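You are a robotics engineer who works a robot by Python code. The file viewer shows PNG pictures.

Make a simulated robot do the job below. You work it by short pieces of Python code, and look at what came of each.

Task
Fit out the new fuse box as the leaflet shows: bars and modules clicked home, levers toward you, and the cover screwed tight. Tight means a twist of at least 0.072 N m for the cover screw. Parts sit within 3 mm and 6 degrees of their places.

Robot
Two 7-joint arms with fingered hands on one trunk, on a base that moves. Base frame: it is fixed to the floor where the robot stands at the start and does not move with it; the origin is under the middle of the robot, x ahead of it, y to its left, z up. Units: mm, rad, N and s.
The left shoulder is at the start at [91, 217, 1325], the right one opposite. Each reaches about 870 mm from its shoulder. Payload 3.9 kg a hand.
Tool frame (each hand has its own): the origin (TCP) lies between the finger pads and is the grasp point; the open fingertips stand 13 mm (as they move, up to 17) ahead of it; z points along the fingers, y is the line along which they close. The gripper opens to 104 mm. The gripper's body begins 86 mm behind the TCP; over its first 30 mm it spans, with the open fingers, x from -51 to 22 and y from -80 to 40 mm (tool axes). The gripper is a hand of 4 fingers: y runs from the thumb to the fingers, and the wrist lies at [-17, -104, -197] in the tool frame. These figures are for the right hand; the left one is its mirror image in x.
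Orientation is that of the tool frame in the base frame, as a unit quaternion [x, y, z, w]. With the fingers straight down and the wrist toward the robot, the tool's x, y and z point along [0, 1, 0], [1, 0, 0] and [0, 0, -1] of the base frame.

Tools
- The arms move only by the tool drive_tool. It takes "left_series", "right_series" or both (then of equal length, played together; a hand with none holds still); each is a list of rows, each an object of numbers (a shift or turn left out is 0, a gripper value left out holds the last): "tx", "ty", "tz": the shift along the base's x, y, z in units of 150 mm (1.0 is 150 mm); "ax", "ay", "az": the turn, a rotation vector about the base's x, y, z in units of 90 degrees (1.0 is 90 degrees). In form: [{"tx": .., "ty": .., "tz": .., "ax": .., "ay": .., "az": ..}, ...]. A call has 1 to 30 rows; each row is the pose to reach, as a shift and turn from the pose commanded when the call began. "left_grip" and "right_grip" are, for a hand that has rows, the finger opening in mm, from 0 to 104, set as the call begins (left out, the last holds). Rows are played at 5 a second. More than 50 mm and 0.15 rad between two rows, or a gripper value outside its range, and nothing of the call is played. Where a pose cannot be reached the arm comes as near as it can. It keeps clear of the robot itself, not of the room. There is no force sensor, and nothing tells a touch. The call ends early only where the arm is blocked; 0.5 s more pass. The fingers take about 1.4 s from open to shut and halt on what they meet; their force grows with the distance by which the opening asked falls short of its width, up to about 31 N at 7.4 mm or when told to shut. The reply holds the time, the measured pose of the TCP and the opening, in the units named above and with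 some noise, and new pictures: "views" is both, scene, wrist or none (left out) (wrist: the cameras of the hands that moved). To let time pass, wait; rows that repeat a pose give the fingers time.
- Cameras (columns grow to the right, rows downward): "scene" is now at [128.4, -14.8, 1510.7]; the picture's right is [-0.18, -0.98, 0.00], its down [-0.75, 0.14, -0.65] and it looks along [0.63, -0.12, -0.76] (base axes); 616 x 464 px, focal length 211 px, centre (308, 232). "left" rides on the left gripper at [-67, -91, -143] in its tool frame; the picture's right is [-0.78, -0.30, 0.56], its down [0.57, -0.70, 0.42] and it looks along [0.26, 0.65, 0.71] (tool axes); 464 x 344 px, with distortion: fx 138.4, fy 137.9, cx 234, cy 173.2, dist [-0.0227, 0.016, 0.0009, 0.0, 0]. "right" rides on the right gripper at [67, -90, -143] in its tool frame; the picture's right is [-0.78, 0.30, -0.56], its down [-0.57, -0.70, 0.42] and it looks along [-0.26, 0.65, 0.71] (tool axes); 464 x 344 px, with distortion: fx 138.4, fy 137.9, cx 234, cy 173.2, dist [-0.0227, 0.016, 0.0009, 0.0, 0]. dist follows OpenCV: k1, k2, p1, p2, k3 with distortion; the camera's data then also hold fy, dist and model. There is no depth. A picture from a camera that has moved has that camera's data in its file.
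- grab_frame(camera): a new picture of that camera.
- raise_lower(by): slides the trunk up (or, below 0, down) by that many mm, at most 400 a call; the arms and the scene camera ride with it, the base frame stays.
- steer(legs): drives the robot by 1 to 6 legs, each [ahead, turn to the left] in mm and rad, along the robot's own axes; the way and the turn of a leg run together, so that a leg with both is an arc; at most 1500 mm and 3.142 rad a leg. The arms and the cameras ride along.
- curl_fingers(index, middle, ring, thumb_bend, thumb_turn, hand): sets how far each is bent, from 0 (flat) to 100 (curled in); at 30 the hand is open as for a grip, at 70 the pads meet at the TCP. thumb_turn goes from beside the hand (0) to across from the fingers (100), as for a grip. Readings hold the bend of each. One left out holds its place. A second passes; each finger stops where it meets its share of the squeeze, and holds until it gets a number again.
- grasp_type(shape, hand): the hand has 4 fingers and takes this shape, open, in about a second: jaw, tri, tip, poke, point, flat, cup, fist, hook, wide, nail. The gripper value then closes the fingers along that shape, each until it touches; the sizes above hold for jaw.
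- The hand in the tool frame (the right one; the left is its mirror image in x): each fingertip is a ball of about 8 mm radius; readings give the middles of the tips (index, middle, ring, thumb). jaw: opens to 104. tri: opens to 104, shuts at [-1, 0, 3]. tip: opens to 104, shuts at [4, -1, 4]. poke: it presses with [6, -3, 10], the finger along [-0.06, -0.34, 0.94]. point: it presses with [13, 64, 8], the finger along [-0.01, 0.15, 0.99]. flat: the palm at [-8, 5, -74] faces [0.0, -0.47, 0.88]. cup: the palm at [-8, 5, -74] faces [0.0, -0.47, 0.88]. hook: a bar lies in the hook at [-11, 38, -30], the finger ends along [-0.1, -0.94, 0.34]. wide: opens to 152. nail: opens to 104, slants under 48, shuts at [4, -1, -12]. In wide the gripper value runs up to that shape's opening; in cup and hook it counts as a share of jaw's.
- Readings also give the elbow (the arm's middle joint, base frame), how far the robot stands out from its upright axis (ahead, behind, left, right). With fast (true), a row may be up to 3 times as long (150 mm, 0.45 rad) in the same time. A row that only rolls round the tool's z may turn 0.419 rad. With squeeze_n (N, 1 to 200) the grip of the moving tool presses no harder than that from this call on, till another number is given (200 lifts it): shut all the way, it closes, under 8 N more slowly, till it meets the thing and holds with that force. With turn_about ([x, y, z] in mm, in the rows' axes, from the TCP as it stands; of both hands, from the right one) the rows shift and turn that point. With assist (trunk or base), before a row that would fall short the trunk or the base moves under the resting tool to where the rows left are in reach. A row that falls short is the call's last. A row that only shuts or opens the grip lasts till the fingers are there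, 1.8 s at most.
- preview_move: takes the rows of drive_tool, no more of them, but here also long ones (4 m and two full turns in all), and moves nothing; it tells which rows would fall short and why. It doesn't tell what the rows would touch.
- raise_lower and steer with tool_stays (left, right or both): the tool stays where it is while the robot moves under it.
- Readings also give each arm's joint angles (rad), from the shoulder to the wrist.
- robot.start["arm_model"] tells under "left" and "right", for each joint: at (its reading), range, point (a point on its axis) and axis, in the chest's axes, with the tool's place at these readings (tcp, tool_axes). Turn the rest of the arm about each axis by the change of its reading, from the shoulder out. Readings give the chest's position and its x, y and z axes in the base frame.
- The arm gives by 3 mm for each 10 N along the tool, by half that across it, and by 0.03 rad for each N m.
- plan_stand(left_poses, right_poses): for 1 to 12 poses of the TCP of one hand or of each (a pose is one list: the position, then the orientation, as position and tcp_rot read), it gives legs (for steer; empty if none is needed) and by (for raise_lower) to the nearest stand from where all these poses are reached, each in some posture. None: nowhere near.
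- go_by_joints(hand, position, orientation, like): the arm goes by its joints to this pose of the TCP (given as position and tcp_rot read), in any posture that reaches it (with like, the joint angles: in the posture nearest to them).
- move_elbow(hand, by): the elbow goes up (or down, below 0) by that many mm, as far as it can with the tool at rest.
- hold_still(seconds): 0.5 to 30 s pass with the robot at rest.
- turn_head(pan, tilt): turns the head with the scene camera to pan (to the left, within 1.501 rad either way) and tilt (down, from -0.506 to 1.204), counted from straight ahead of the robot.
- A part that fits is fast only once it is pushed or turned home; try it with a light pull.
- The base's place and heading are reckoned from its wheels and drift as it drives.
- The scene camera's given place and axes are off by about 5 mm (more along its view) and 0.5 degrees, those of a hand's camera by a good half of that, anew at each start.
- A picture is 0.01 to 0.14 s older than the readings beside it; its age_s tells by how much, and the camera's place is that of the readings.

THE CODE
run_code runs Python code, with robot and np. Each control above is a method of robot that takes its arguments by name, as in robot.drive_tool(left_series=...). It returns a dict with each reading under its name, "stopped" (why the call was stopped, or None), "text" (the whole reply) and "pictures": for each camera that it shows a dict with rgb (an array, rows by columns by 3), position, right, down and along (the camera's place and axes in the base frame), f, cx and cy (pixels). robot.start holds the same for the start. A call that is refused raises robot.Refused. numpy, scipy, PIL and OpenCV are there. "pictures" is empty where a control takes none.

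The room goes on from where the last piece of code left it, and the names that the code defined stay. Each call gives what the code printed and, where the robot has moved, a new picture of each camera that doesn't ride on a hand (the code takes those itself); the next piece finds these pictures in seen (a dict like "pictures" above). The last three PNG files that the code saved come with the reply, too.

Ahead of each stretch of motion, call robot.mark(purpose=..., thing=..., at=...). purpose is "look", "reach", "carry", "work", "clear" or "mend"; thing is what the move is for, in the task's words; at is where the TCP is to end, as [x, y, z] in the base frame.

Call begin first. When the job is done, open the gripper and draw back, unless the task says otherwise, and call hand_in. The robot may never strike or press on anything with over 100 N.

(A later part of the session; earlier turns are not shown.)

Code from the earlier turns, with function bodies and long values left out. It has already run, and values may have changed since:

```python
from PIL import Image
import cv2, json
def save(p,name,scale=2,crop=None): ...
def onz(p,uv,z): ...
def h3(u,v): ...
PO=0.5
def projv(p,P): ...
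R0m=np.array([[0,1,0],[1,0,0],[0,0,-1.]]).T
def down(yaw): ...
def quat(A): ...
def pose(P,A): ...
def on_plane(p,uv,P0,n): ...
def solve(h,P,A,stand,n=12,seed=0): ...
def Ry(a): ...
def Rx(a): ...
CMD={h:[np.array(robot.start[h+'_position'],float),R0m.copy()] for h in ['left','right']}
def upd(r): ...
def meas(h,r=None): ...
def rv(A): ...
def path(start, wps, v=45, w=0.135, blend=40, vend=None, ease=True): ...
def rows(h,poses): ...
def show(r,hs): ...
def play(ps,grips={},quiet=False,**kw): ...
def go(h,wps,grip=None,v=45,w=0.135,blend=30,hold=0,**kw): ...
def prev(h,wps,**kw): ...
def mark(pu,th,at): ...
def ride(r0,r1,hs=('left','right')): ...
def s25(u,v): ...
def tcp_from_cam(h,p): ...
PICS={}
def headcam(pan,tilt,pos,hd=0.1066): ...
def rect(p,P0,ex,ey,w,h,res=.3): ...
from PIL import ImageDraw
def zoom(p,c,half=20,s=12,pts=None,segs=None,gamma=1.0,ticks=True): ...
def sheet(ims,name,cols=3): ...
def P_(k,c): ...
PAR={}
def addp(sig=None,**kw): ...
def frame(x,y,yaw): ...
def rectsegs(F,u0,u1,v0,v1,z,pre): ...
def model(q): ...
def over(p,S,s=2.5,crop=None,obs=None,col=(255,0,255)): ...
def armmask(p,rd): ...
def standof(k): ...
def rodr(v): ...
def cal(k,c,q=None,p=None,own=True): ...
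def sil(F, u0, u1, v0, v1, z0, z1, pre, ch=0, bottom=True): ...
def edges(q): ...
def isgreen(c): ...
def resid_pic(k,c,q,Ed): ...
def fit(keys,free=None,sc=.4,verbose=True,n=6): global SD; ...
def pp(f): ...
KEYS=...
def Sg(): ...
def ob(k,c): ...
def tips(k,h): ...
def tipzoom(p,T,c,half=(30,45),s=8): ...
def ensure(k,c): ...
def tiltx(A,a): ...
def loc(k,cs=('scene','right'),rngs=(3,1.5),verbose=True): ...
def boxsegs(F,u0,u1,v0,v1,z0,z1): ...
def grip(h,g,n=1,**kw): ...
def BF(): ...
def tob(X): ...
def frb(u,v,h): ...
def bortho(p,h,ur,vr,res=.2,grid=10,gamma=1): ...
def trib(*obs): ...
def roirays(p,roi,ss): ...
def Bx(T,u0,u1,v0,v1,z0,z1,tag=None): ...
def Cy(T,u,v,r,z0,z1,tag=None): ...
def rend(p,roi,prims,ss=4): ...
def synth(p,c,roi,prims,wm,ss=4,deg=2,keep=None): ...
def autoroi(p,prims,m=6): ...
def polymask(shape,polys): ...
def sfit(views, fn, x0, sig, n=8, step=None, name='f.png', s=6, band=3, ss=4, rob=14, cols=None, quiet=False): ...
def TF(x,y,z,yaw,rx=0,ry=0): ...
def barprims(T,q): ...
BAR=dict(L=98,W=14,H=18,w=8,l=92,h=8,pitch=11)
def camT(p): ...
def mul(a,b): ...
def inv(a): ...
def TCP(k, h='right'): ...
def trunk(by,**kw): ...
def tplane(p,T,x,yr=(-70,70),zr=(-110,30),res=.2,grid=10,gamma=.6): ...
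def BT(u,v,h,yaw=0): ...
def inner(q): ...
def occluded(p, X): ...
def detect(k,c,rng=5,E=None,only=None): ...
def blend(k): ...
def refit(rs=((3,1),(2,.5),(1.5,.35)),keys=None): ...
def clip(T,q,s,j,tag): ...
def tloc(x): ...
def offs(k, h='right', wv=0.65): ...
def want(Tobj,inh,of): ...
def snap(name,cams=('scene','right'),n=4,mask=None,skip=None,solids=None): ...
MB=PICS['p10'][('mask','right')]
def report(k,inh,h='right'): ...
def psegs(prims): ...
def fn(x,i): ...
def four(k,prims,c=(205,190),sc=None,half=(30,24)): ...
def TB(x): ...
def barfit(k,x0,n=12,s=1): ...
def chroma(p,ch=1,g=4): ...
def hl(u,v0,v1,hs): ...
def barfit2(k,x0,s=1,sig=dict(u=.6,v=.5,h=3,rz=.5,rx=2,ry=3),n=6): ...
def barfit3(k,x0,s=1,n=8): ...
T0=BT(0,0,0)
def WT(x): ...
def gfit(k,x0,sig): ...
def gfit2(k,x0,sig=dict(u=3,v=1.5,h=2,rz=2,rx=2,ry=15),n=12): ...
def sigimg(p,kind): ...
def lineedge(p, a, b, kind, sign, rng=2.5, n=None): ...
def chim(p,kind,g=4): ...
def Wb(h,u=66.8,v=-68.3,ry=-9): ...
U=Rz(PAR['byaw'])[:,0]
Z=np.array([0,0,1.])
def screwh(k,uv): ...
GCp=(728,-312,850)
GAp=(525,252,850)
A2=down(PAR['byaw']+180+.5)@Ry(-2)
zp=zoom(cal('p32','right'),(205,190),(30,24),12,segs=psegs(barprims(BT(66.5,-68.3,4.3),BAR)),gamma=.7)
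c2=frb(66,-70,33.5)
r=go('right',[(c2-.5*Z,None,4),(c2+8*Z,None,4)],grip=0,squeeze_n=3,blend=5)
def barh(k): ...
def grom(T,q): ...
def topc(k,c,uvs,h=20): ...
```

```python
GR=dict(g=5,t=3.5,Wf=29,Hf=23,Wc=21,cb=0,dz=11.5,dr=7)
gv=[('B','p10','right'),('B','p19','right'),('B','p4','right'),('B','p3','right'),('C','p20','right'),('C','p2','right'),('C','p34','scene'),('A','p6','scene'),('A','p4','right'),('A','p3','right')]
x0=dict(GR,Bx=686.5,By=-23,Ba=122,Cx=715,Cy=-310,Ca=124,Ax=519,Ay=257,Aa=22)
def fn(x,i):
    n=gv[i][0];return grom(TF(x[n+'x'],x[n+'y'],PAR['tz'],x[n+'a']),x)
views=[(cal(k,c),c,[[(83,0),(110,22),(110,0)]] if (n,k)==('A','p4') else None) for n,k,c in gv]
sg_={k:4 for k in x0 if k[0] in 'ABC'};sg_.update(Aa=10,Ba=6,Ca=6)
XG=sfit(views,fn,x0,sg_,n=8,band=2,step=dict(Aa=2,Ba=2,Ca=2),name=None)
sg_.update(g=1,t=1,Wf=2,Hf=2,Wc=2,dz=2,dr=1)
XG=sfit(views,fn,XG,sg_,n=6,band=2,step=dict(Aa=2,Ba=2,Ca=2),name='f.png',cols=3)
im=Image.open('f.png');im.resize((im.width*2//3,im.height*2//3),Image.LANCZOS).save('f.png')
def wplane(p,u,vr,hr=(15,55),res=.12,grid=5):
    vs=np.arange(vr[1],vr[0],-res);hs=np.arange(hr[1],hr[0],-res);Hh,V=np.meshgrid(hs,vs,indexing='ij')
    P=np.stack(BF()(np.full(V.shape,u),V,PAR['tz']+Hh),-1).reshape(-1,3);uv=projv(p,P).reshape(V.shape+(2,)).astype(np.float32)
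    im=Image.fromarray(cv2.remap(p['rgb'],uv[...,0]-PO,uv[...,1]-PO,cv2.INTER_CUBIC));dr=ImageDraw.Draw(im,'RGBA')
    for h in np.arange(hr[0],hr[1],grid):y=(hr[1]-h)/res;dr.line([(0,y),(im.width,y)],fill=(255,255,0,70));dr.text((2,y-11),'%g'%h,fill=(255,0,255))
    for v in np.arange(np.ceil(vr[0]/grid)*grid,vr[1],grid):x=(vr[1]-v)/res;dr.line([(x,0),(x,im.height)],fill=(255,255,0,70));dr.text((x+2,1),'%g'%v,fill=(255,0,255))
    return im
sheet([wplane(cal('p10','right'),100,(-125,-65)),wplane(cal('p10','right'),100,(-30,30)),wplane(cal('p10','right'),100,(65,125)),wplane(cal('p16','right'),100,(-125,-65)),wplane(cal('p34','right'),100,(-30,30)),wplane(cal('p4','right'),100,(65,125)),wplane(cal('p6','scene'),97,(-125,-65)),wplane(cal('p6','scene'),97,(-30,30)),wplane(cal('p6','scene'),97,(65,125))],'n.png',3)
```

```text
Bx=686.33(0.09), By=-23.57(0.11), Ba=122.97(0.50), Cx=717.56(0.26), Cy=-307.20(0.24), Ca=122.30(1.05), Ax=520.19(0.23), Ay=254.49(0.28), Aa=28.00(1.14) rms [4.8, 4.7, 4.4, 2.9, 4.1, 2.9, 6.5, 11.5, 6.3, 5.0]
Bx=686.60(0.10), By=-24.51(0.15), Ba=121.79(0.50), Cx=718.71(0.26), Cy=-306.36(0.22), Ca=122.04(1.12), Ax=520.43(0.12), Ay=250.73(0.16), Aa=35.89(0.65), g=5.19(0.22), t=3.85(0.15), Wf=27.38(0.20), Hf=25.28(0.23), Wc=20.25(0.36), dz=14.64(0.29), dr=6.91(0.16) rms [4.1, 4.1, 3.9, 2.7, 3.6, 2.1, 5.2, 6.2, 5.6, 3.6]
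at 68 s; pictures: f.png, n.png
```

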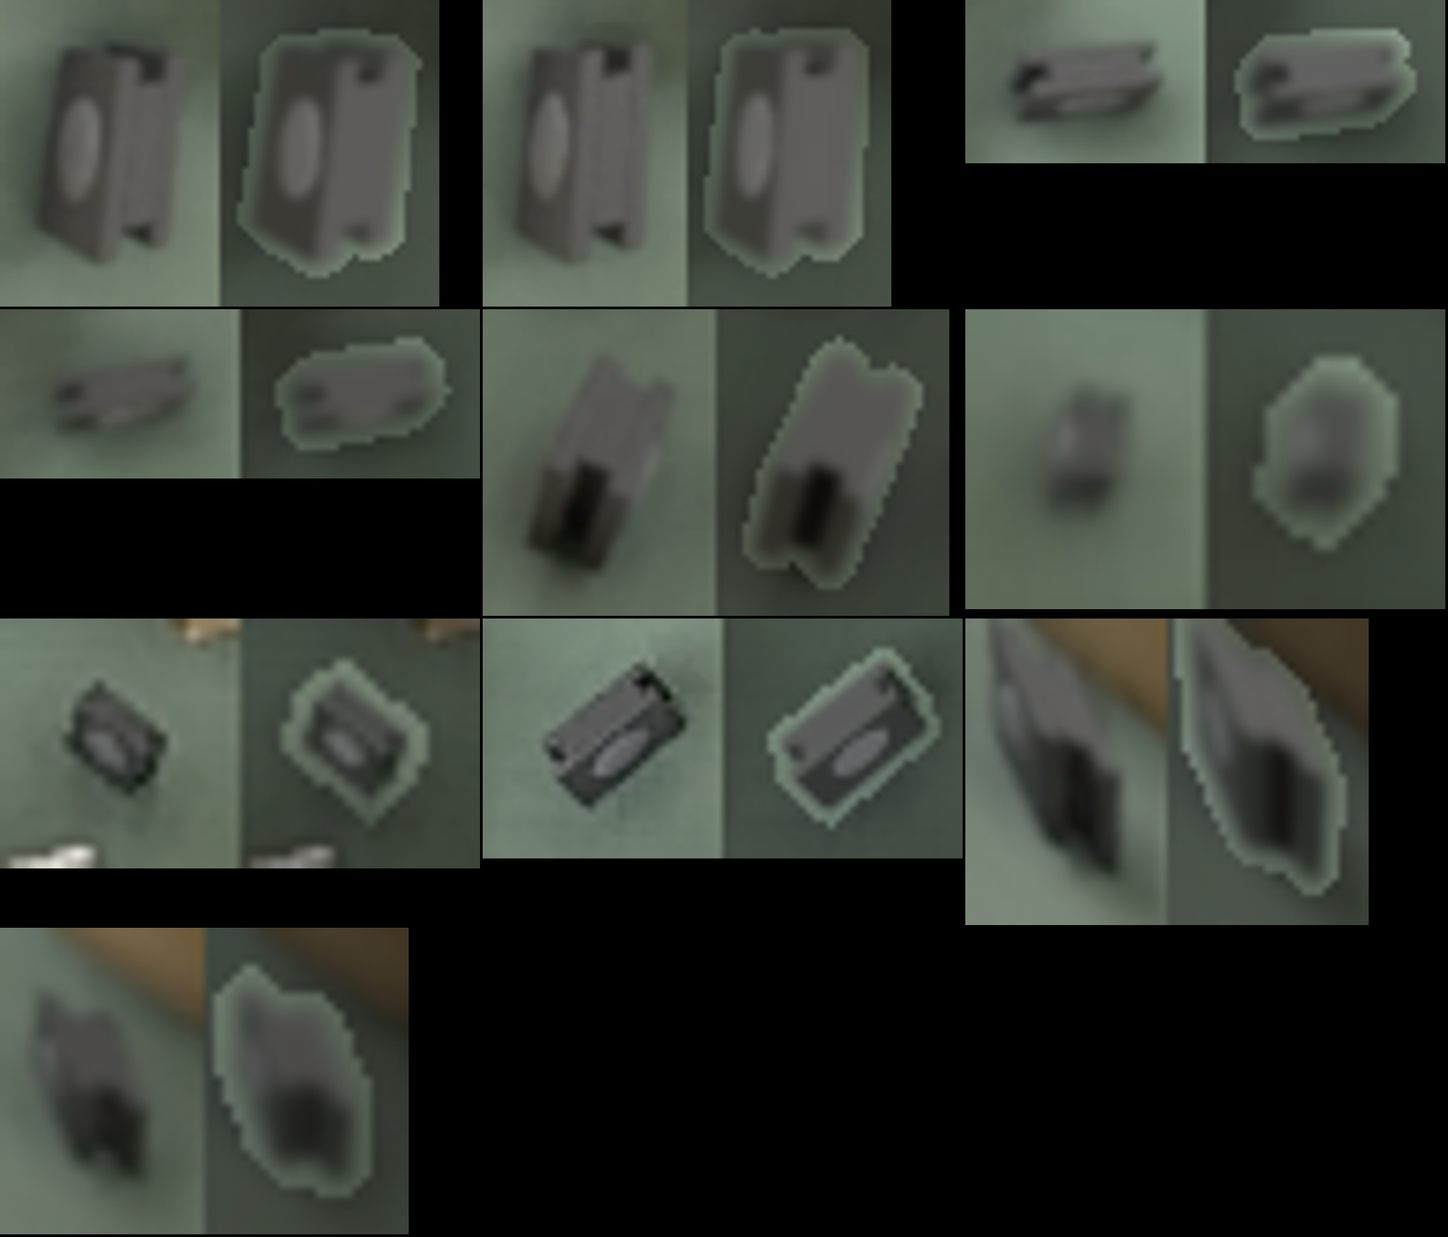

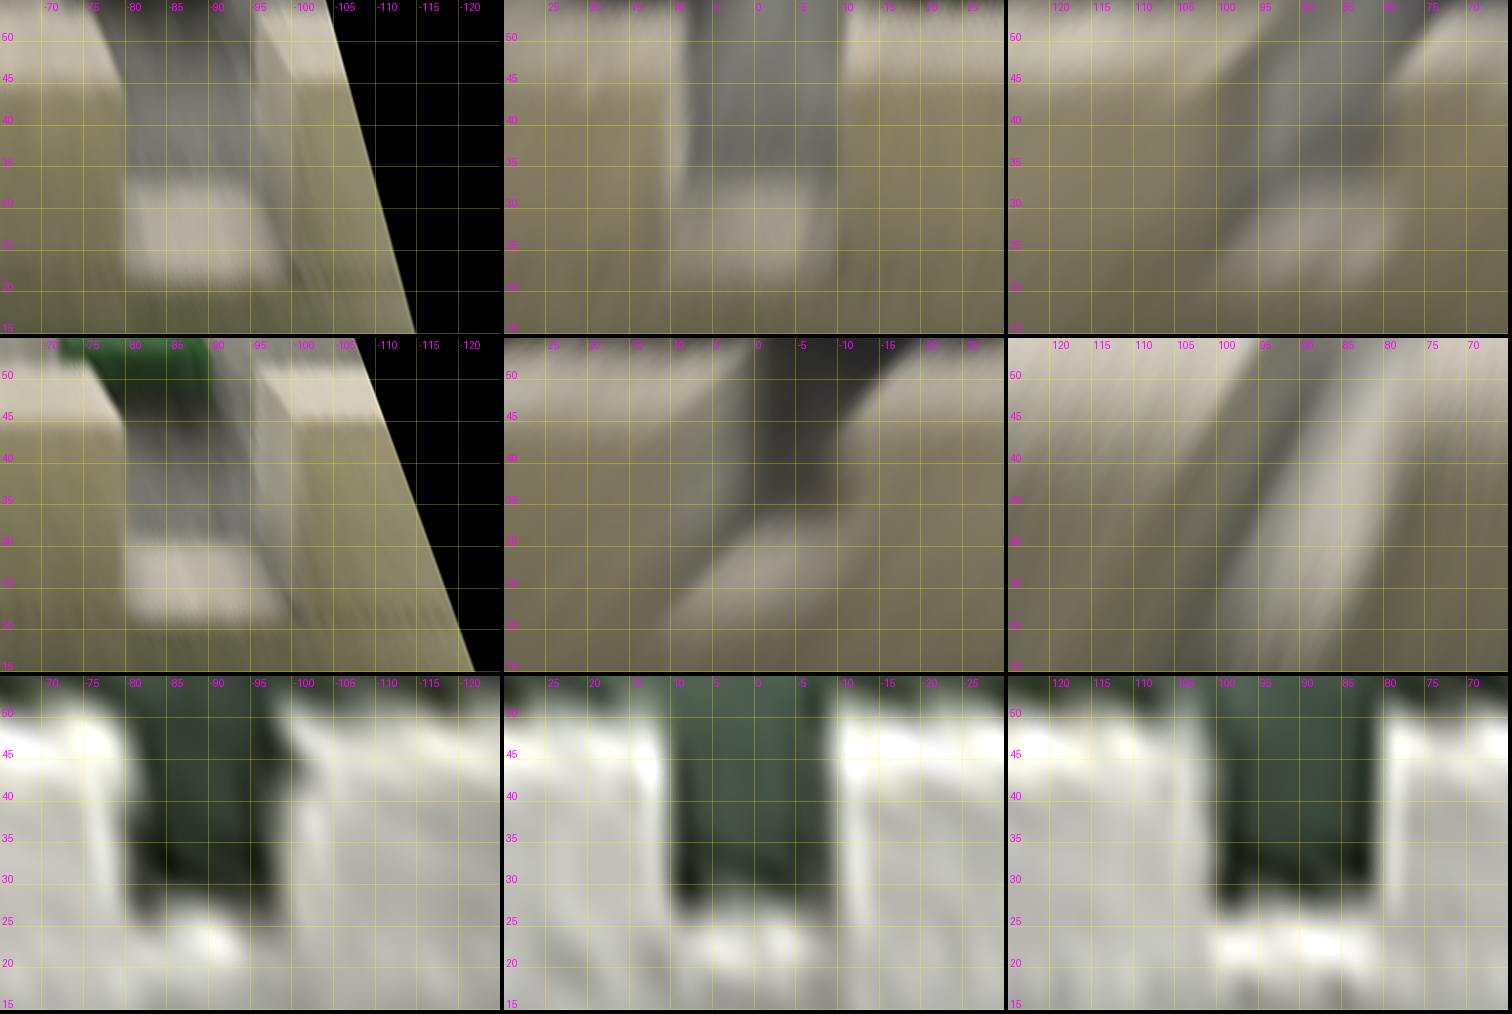

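```python
GR.update(g=5.2,t=3.85,Wf=27.4,Hf=25.3,Wc=20.2,dz=14.6,dr=6.9,cb=3.5)
save(PICS['p20']['right'],'r.png',3)
save(PICS['p6']['scene'],'s.png',8,(420,262,595,372))
save(PICS['p2']['right'],'r2.png',8,(130,180,300,330))
```

```text
at 68 s; pictures: r.png, s.png, r2.png
```

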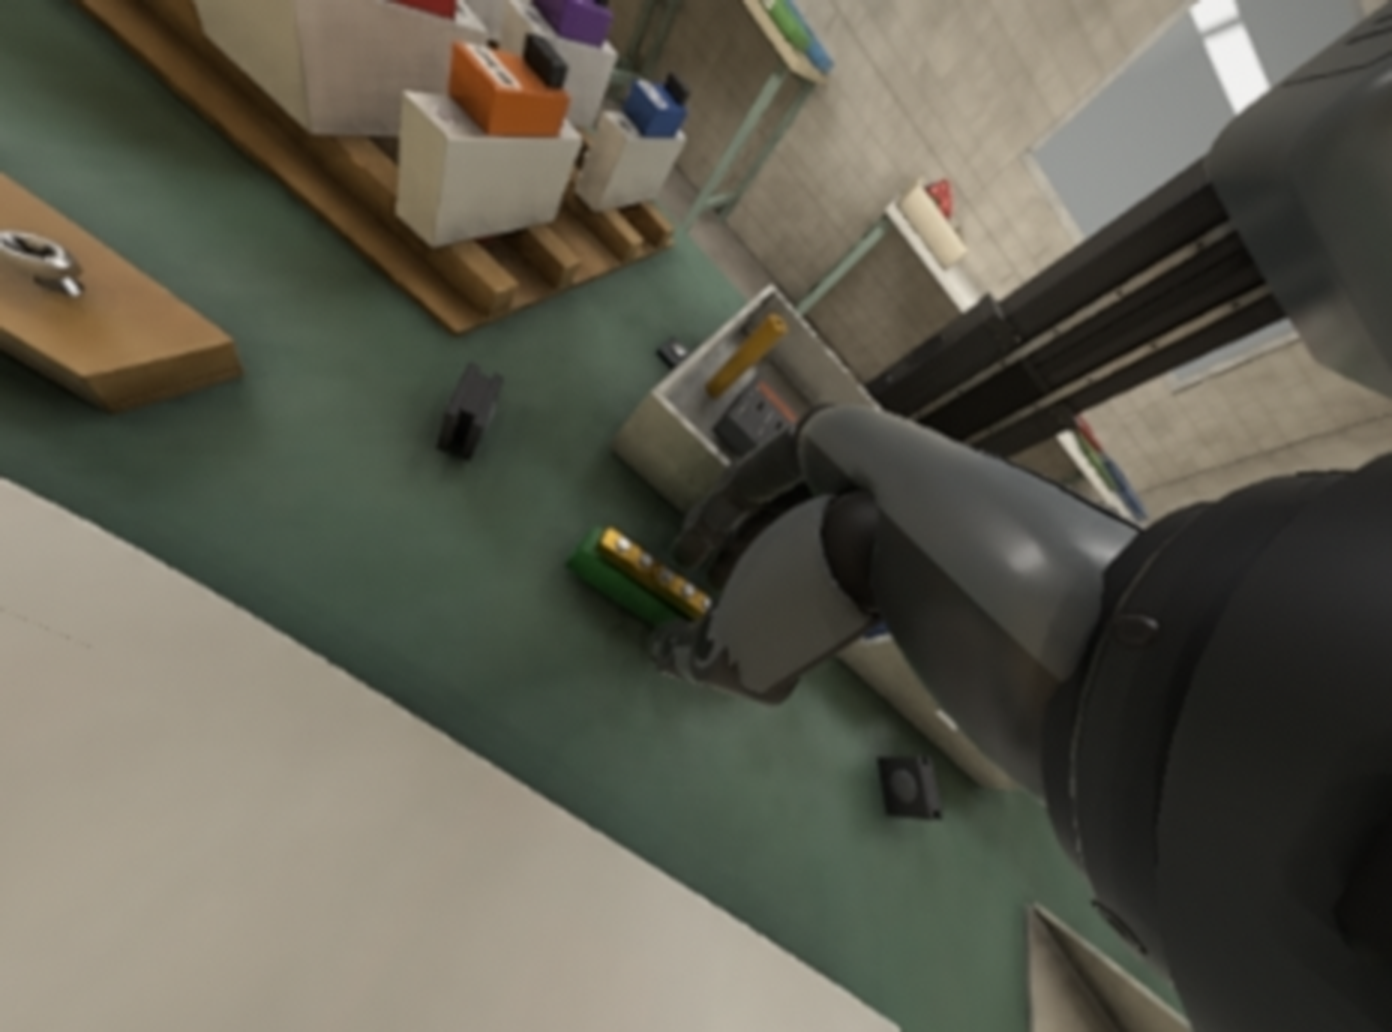

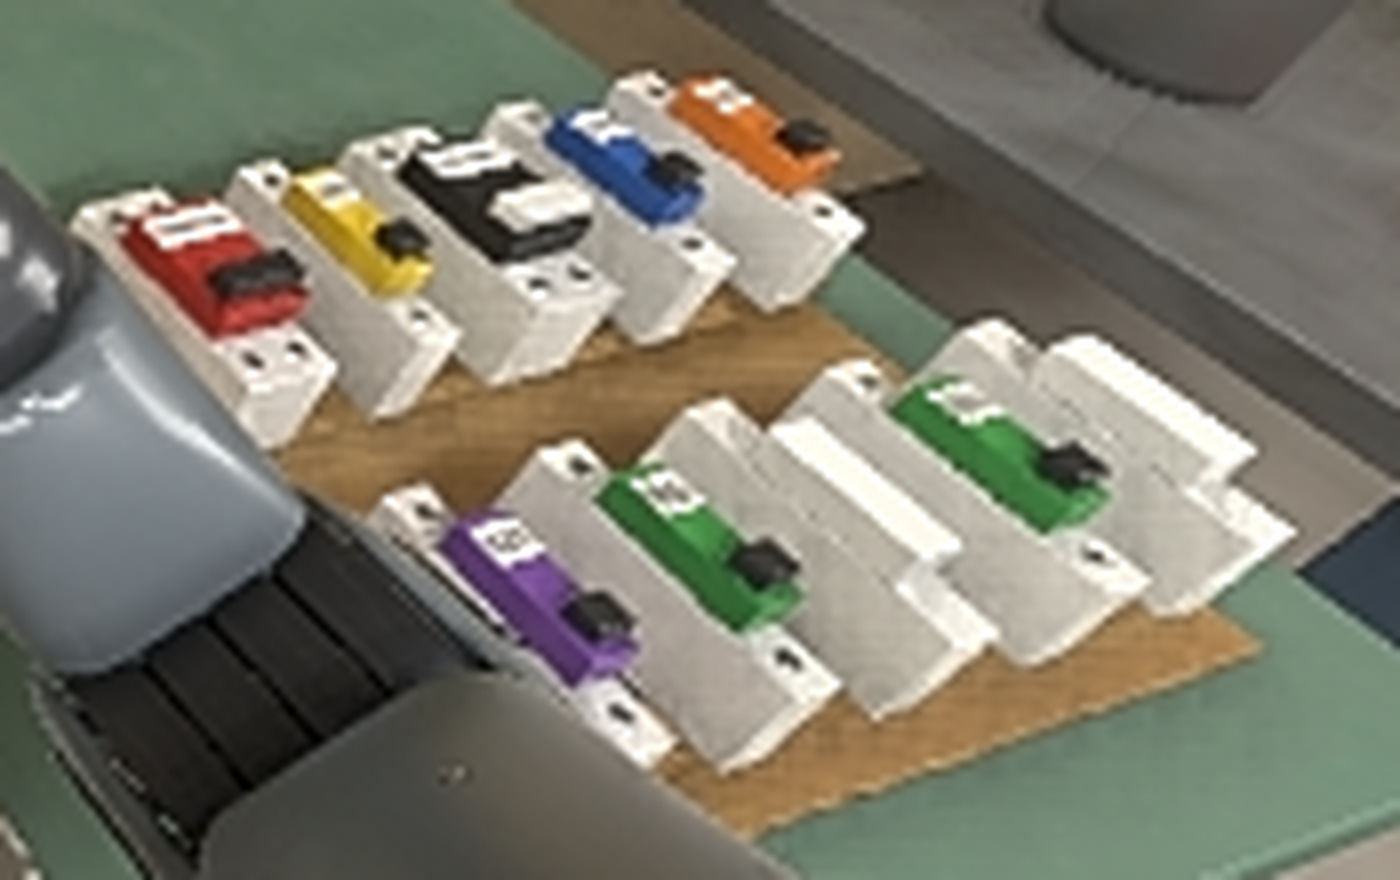

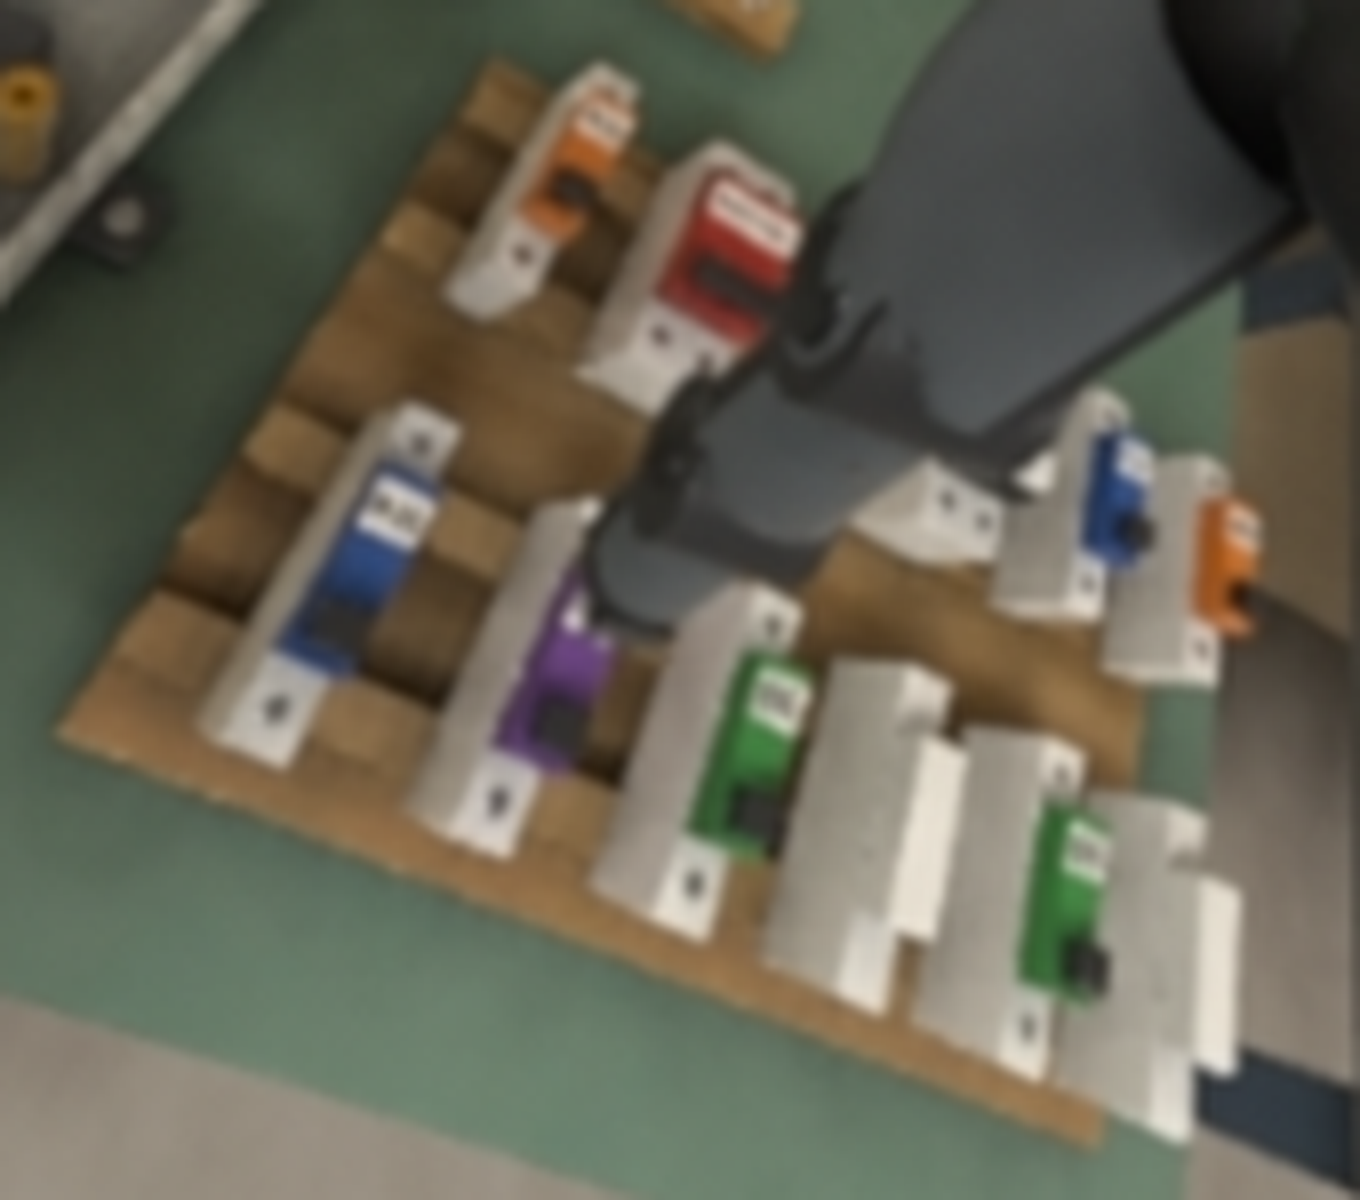

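```python
def z8(u,v): return (130+u/8,180+v/8)
print('body top rear-left',trib(('p20','right',h3(444,131)),('p2','right',z8(600,62))))
print('body top rear-right',trib(('p20','right',h3(404,92)),('p2','right',z8(638,82))))
print('body top front-left',trib(('p20','right',h3(581,139)),('p2','right',z8(487,278))))
print('body bot front-left',trib(('p20','right',h3(553,222)),('p2','right',z8(447,297))))
print('nose top front-left',trib(('p20','right',h3(568,97)),('p2','right',z8(545,222))))
print('nose top rear-left',trib(('p20','right',h3(497,91)),('p2','right',z8(598,92))))
print('tray rear-left',trib(('p20','right',h3(457,330)),('p2','right',z8(497,62))))
print('tray front-left',trib(('p20','right',h3(672,238)),('p2','right',z8(58,738))))
print('blue body top front-left',trib(('p20','right',h3(686,137)),('p2','right',z8(233,742))))
print('blue body top rear-left',trib(('p20','right',h3(627,139)),('p2','right',z8(408,400))))
print('lever',trib(('p20','right',h3(548,50)),('p2','right',z8(573,190))))
print('screw head',trib(('p20','right',h3(32,246)),('p2','right',h3(642,517))))
```

```text
body top rear-left (array([ 103.2 , -277.69,   65.89]), [0.7, 0.7])
body top rear-right (array([ 104.29, -292.46,   66.09]), [0.0, 0.0])
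body top front-left (array([  19.51, -279.37,   63.63]), [0.4, 0.4])
body bot front-left (array([  21.54, -278.18,   21.3 ]), [1.1, 1.1])
nose top front-left (array([  36.84, -282.44,   79.35]), [1.7, 1.7])
nose top rear-left (array([  83.87, -278.  ,   80.54]), [0.8, 0.8])
tray rear-left (array([ 113.38, -252.56,    3.98]), [0.5, 0.5])
tray front-left (array([-114.72, -253.07,    6.19]), [1.6, 1.6])
blue body top front-left (array([-102.25, -279.05,   66.1 ]), [1.1, 1.1])
blue body top rear-left (array([ -20.71, -276.8 ,   65.27]), [0.2, 0.2])
lever (array([  47.43, -285.77,   89.  ]), [1.0, 1.0])
screw head (array([ 199.04, -287.46,   25.06]), [2.2, 2.2])
at 68 s; pictures: none, as the robot has not moved
```

```python
def gpose(x,y,a,h=21.5):
    A=down(a);return (np.array([x,y,PAR['tz']+h])-A@[-1.5,-.7,0],A)
PB=gpose(XG['Bx'],XG['By'],XG['Ba'])
mark('clear','green bar',frb(66,-70,66))
r=go('right',[(frb(66,-70,66),None)],blend=10,v=25)
mark('reach','grommet',PB[0])
r=go('right',[(frb(115,10,90),down(150)),(PB[0]+45*Z,PB[1]),PB+(20,)],grip=30,squeeze_n=15)
d=snap('p35');loc('p35');print(TCP('p35')[0]-PB[0])
four('p35',grom(TF(XG['Bx'],XG['By'],PAR['tz'],XG['Ba']),GR),c=(225,200),half=(24,20))
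```

```text
right t 68.4 pos [ 619.4 -172.2  904.9] err [-1.11 -0.46 -1.01] roterr [-0.21 -0.13 -0.03] grip 1.7 q [0.958, 1.038, -1.258, 1.765, 1.812, -1.682, -2.274] elb [489.1, -382.5, 1233.6]
right t 71.5 pos [684.1 -23.8 860.6] err [-0.85  0.91 -0.81] roterr [ 0.03 -0.11  0.  ] grip 29.2 q [0.916, 0.773, -1.187, 1.471, 1.845, -1.126, -1.386] elb [508.8, -323.5, 1185.8]
('p35', 'scene') 767 med 0.09 [ 0.   -0.15  0.07] [ 0.01 -0.    0.  ]
('p35', 'right') 728 med 0.13 [ 0.   -0.15 -0.38] [ 0.02 -0.05 -0.01]
[-1.48  0.15 -0.54]
at 71 s; pictures: scene, z.png
```

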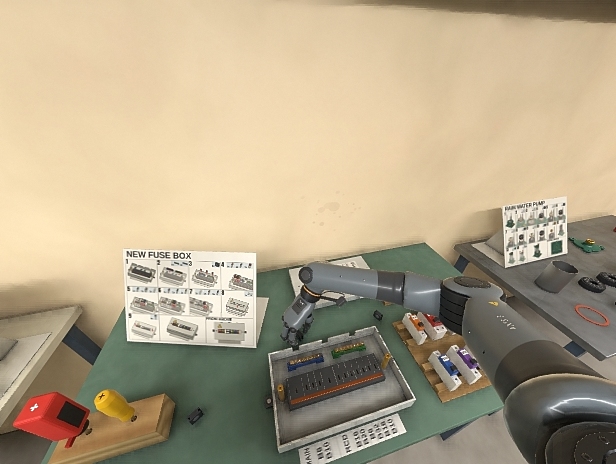

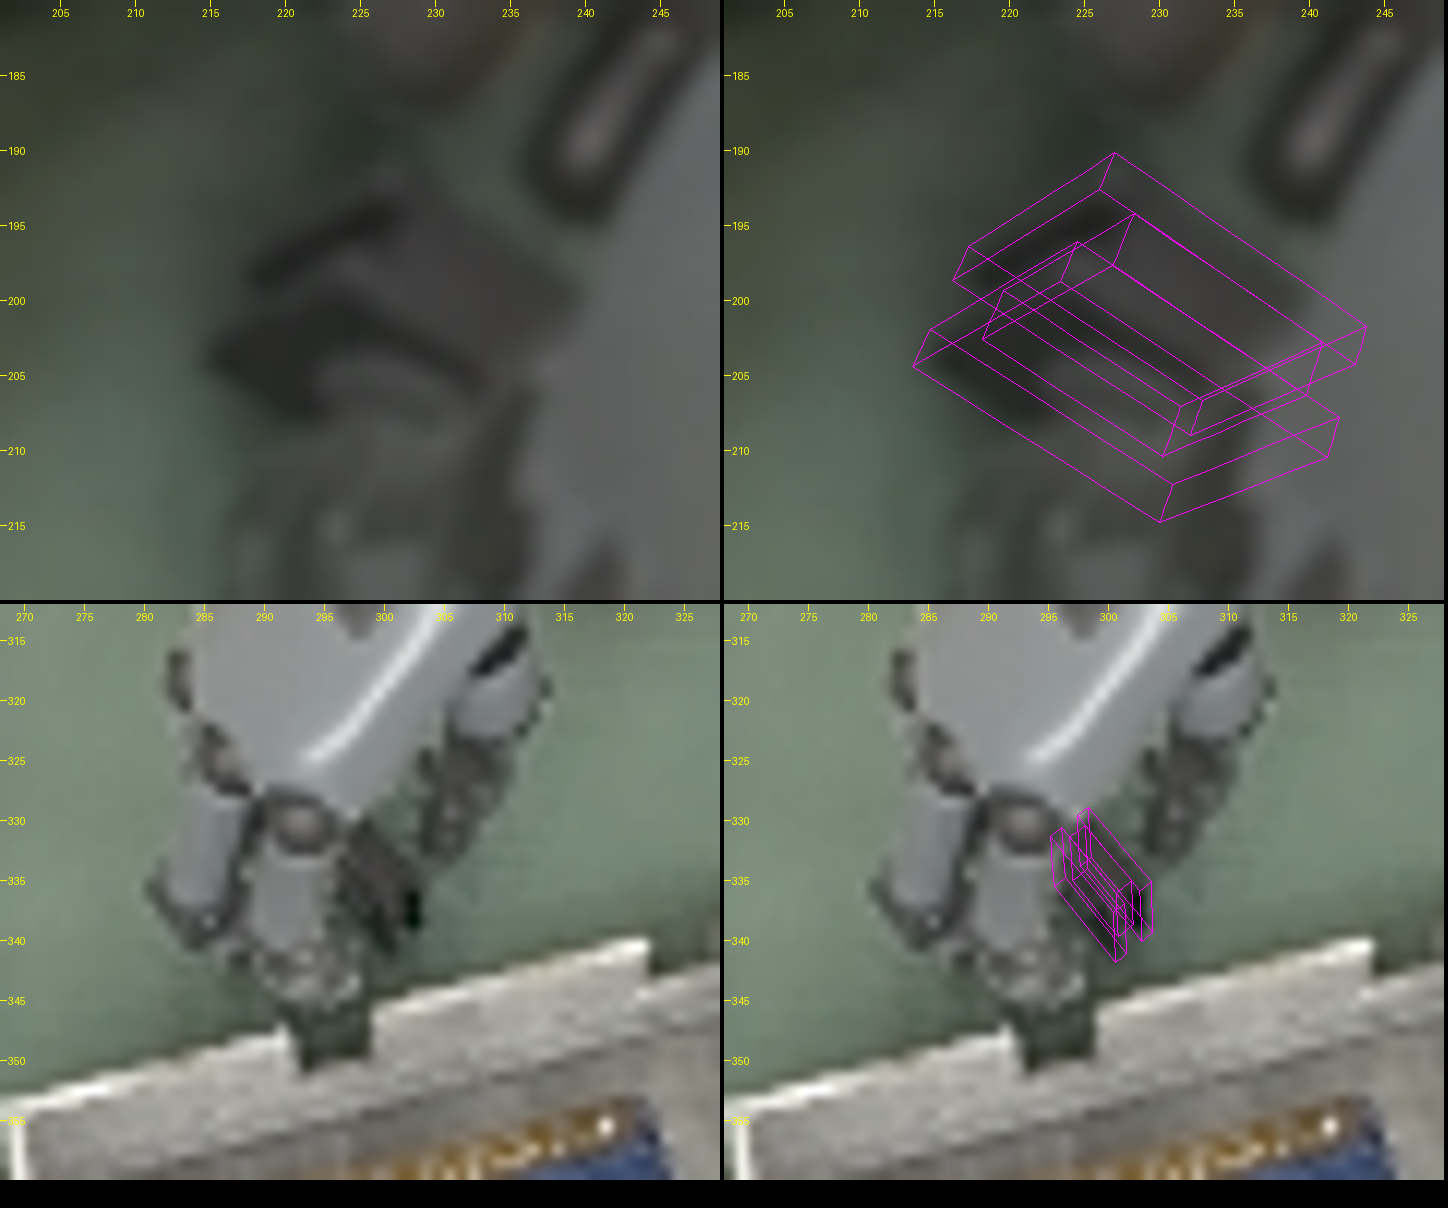

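```python
r=go('right',[(CMD['right'][0]+[1.2,-.2,.4],None,3)],grip=0,blend=4,hold=4);print(r['right_fingertips'])
d=snap('p36');loc('p36');T=TCP('p36');print(T[0]-PB[0])
ING=mul(inv(T),TF(XG['Bx'],XG['By'],PAR['tz'],XG['Ba']));print(ING[0],np.degrees(rv(ING[1]@np.linalg.inv(R0m.T))))
z36=[zoom(cal('p36','right'),(225,200),(24,20),15,gamma=.5),zoom(cal('p36','right'),(225,200),(24,20),15,gamma=.5,segs=psegs(grom(mul(T,ING),GR)))]
ING=(np.array([ING[0][0],-.7,ING[0][2]]),ING[1])
of=(np.array([-.3,0,0]),np.eye(3))
W=want(BT(98.1,0,48.5),ING,of)
mark('carry','grommet',W[0]-30*Z)
r=go('right',[(CMD['right'][0]+50*Z,None,30),(frb(120,35,95),down(60)),(W[0]+14*Z,W[1]),W+(8,)],blend=20);print(r['right_fingertips'])
d=snap('p37');loc('p37');report('p37',ING)
def notch(v): return [Bx(T0,96.1,100.1,v+10.5,v+24,10,45.3,'w'),Bx(T0,96.1,100.1,v-24,v-10.5,10,45.3,'w'),Bx(T0,96.1,100.1,v-10.5,v+10.5,10,22,'w')]
s_=psegs(grom(mul(TCP('p37'),ING),GR)+notch(0))
sheet(z36+[zoom(cal('p37','right'),(222,203),(24,20),15,gamma=.5),zoom(cal('p37','right'),(222,203),(24,20),15,gamma=.5,segs=s_)],'z.png',2)
save(d['right'],'r.png',3)
```

```text
right t 72.9 pos [686.5 -26.2 861.1] err [ 0.35 -1.29 -0.71] roterr [ 0.03 -0.11  0.  ] grip 8.1 q [0.918, 0.771, -1.185, 1.464, 1.847, -1.129, -1.389] elb [509.0, -323.3, 1186.6]
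[[8.0, 11.7, 4.4], [-11.0, 11.6, 3.0], [-29.9, -6.6, -57.1], [-0.1, -11.8, 3.0]]
('p36', 'scene') 773 med 0.09 [-0.02 -0.16  0.13] [ 0.01 -0.    0.  ]
('p36', 'right') 742 med 0.13 [0.27 0.03 0.23] [ 0.01 -0.05  0.02]
[ 0.51 -0.39 -0.08]
[-1.24 -0.1  21.42] [-0.    0.09  0.  ]
right t 77.4 pos [644.9 -97.8 910.4] err [-0.63 -0.52  0.56] roterr [0.23 0.34 0.14] grip 8.0 q [0.325, 1.063, -1.028, 2.234, 0.15, -1.19, 1.332] elb [374.0, -426.2, 1152.1]
[[8.0, 11.7, 4.4], [-11.2, 11.9, 2.6], [-29.8, -5.0, -64.1], [-0.1, -11.8, 3.0]]
('p37', 'scene') 719 med 0.09 [-0.08  0.01  0.16] [ 0.02 -0.   -0.  ]
('p37', 'right') 1113 med 0.11 [-0.89 -1.17 -0.28] [-0.16 -0.06 -0.14]
cam obj in box [97.16  0.49 48.91] [0.07 0.46 0.16]
read obj in box [97.6  -0.38 49.06] [0.27 0.31 0.14]
at 77 s; pictures: scene, z.png, r.png
```

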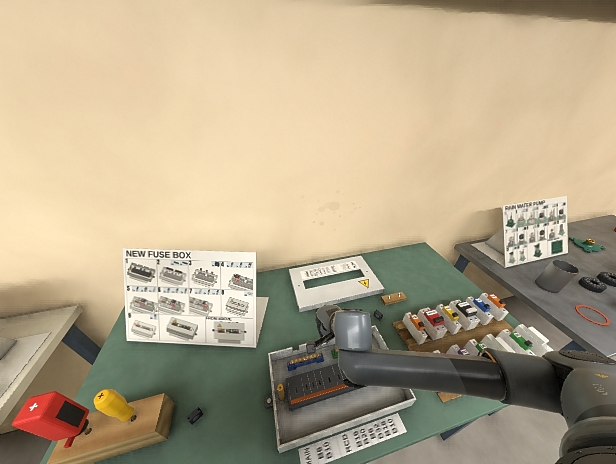

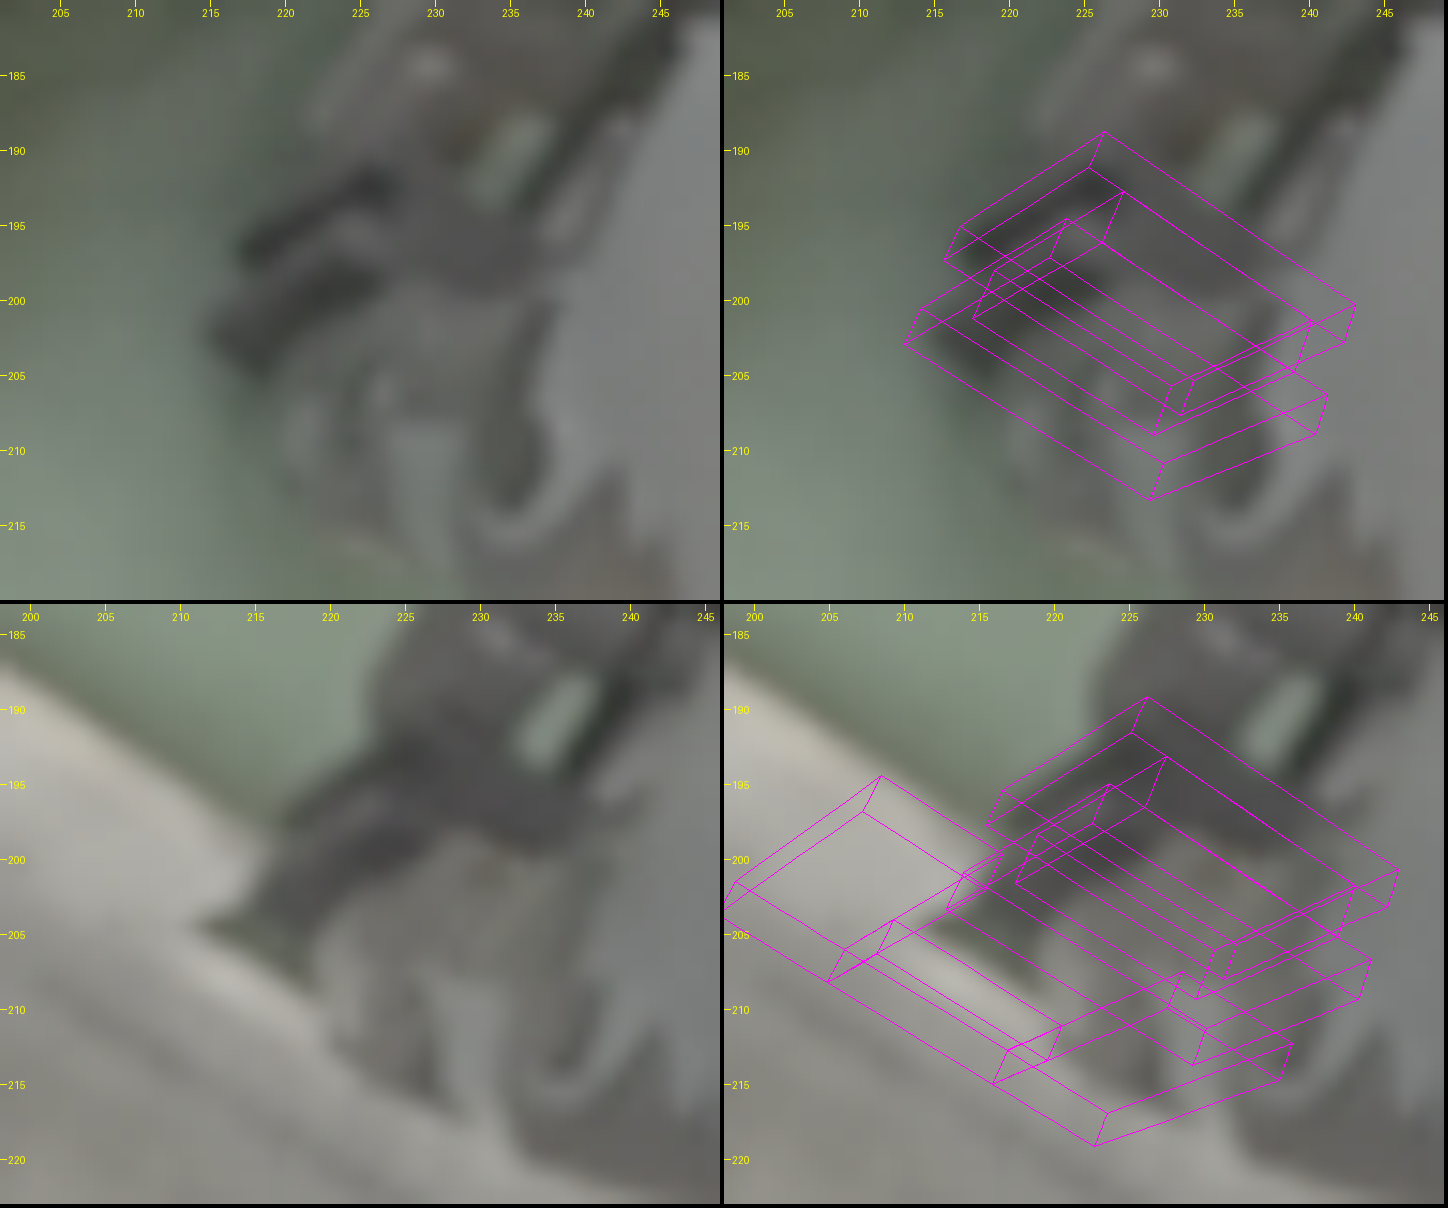

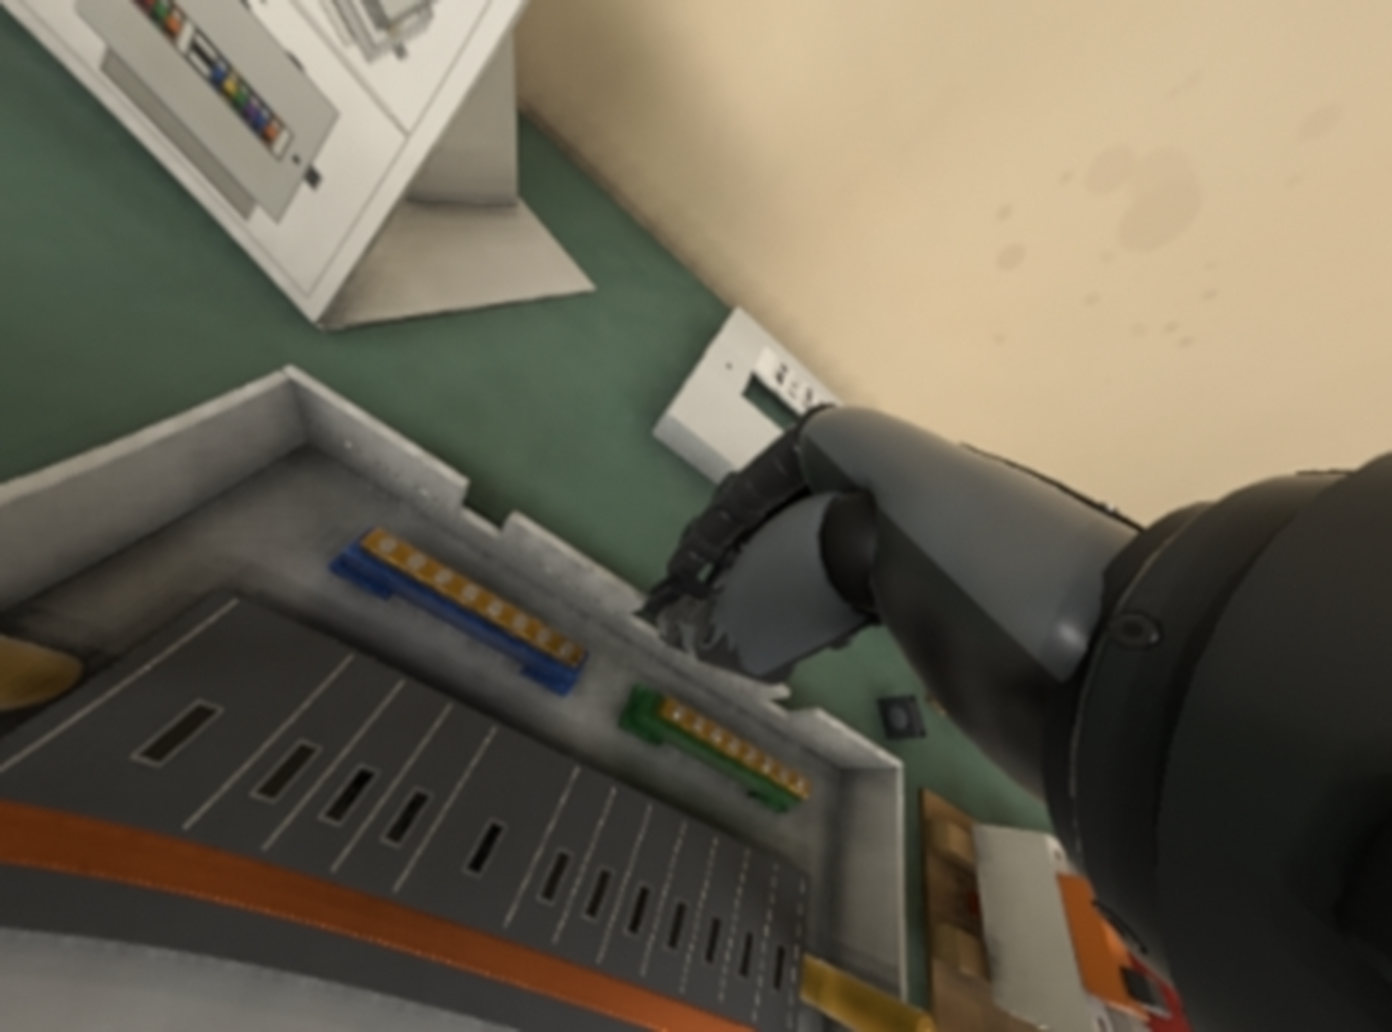

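```python
def good(kc): return kc[1]!='scene' or kc[0] in('p0','p2','p3','p4','p5','p6','p7','p9','p10','p20','p35','p37')
GK=[kc for kc in KEYS if good(kc) and kc[0] not in('p12','p13','p15','p17','p18','p21','p23','p24','p25','p27','p28','p29','p31','p32','p33','p36')]
refit(rs=((1.5,.35),),keys=GK);T0=BT(0,0,0)
ING=(np.array([-1.5,-.2,21.4]),ING[1]);report('p37',ING)
of=offs('p37',wv=.8);print(of[0])
mark('work','grommet',want(BT(98.1,0,18.5),ING,of)[0])
r=go('right',[want(BT(98.1,0,47),ING,of)+(3,),want(BT(98.1,0,38.5),ING,of)+(3,)],blend=8);print(r['right_fingertips'])
d=snap('p38');loc('p38',('right',));report('p38',ING)
def two(k,prims,c=(222,203),half=(24,20),name='z.png',gamma=.5):
    ims=[zoom(cal(k,'right'),c,half,360/half[0],gamma=gamma),zoom(cal(k,'right'),c,half,360/half[0],gamma=gamma,segs=psegs(prims))]
    if name: sheet(ims,name,2)
    return ims
two('p38',grom(mul(TCP('p38'),ING),GR));
```

```text
{'p0s': (632, 0.11), 'p0l': (685, 0.12), 'p0r': (568, 0.16), 'p1l': (496, 0.22), 'p2s': (830, 0.11), 'p2l': (513, 0.16), 'p2r': (753, 0.1), 'p3s': (792, 0.11), 'p3r': (649, 0.15), 'p4s': (840, 0.11), 'p4l': (435, 0.15), 'p4r': (522, 0.12), 'p5s': (407, 0.11), 'p6s': (901, 0.09), 'p7s': (747, 0.1), 'p7r': (255, 0.1), 'p8r': (181, 0.06), 'p9s': (781, 0.1), 'p9r': (257, 0.16), 'p10s': (683, 0.09), 'p10r': (541, 0.08), 'p11r': (519, 0.09), 'p14r': (468, 0.06), 'p16r': (490, 0.08), 'p19r': (558, 0.09), 'p20s': (795, 0.09), 'p20r': (245, 0.08), 'p22r': (177, 0.05), 'p26r': (182, 0.06), 'p30r': (193, 0.06), 'p34r': (172, 0.06), 'p35s': (767, 0.09), 'p35r': (727, 0.09), 'p37s': (718, 0.09), 'p37r': (1113, 0.09)}
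tz=839.69(1.17), bx=547.15(0.23), by=-109.54(0.25), bD=200.01(0.21), bW=340.93(0.34), bH=45.22(0.15), cx=896.76(0.34), cy=-191.92(0.31), cD=199.49(0.38), cW=339.84(0.43), cH=26.28(0.25), wu=0.32(0.13), wD=47.32(0.20), wW=256.36(0.37), su0=-140.30(0.15), su1=-93.31(29.98), sW=255.70(0.28), sv=-0.11(0.09), tu0=-159.00(0.23), tu1=478.76(0.51), tv0=-678.00(0.90), tv1=681.36(0.71), lx=709.92(0.51), ly=320.89(0.50), lW=421.32(0.51), lH=301.09(0.33), ou=-22.36(0.06), oD=8.66(0.07), oz=22.50(3.00), oW=256.71(0.92), ru=0.07(0.07), rD=67.70(0.13), rW=266.68(0.28), rz=21.67(0.13), byaw=6.36(0.06), cyaw=6.74(0.07), lyaw=-11.06(0.07), ltilt=30.22(0.06), tyaw=6.32(0.06), lz=4.81(0.22), ct=4.06(0.30), rv=0.14(0.05), ku=66.43(0.09), kw=18.50(0.09), kv0=15.89(0.09), kv1=120.19(0.16), kz=5.82(0.16), kv=0.03(0.08), pv=146.00(3.00), pu=0.00(3.00), pr=6.00(3.00), pz=66.00(3.00), pitch=18.30(0.02)
scene_t0=3.76(0.57), scene_r0=-0.44(0.04), scene_t1=0.40(0.89), scene_r1=-0.32(0.05), scene_t2=15.90(0.94), scene_r2=0.15(0.04), scene_f=-0.0048, scene_k=-0.0008, left_t0=-1.58(0.92), left_r0=-0.02(0.06), left_t1=3.67(0.84), left_r1=0.09(0.07), left_t2=-2.23(1.15), left_r2=-0.23(0.06), left_f=0.0039, left_k=-0.0017, right_t0=2.38(0.72), right_r0=0.16(0.04), right_t1=3.66(0.47), right_r1=0.06(0.04), right_t2=5.73(0.77), right_r2=-0.12(0.04), right_f=-0.0014, right_k=-0.0015, st0_x=1.38(0.58), st0_y=-1.37(0.59), st0_a=-0.10(0.05)
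cam obj in box [97.52 -0.27 49.06] [0.07 0.42 0.14]
read obj in box [98.13 -0.6  49.31] [0.27 0.31 0.12]
[-1.13 -0.25  0.35]
right t 78.5 pos [645.8 -96.7 898.4] err [-0.01  0.17 -0.83] roterr [0.16 0.25 0.27] grip 7.1 q [0.314, 1.044, -1.042, 2.203, 0.113, -1.171, 1.339] elb [375.5, -425.9, 1144.1]
[[7.6, 11.5, 4.5], [-11.7, 10.0, 3.4], [-30.3, -3.1, -63.9], [0.0, -12.4, 3.4]]
('p38', 'right') 1073 med 0.09 [ 0.22 -1.05 -1.11] [-0.13  0.01 -0.11]
cam obj in box [98.68  0.05 38.02] [-0.09 -0.02  0.13]
read obj in box [99.33  0.32 37.31] [ 0.08 -0.16  0.12]
at 79 s; pictures: scene, z.png
```

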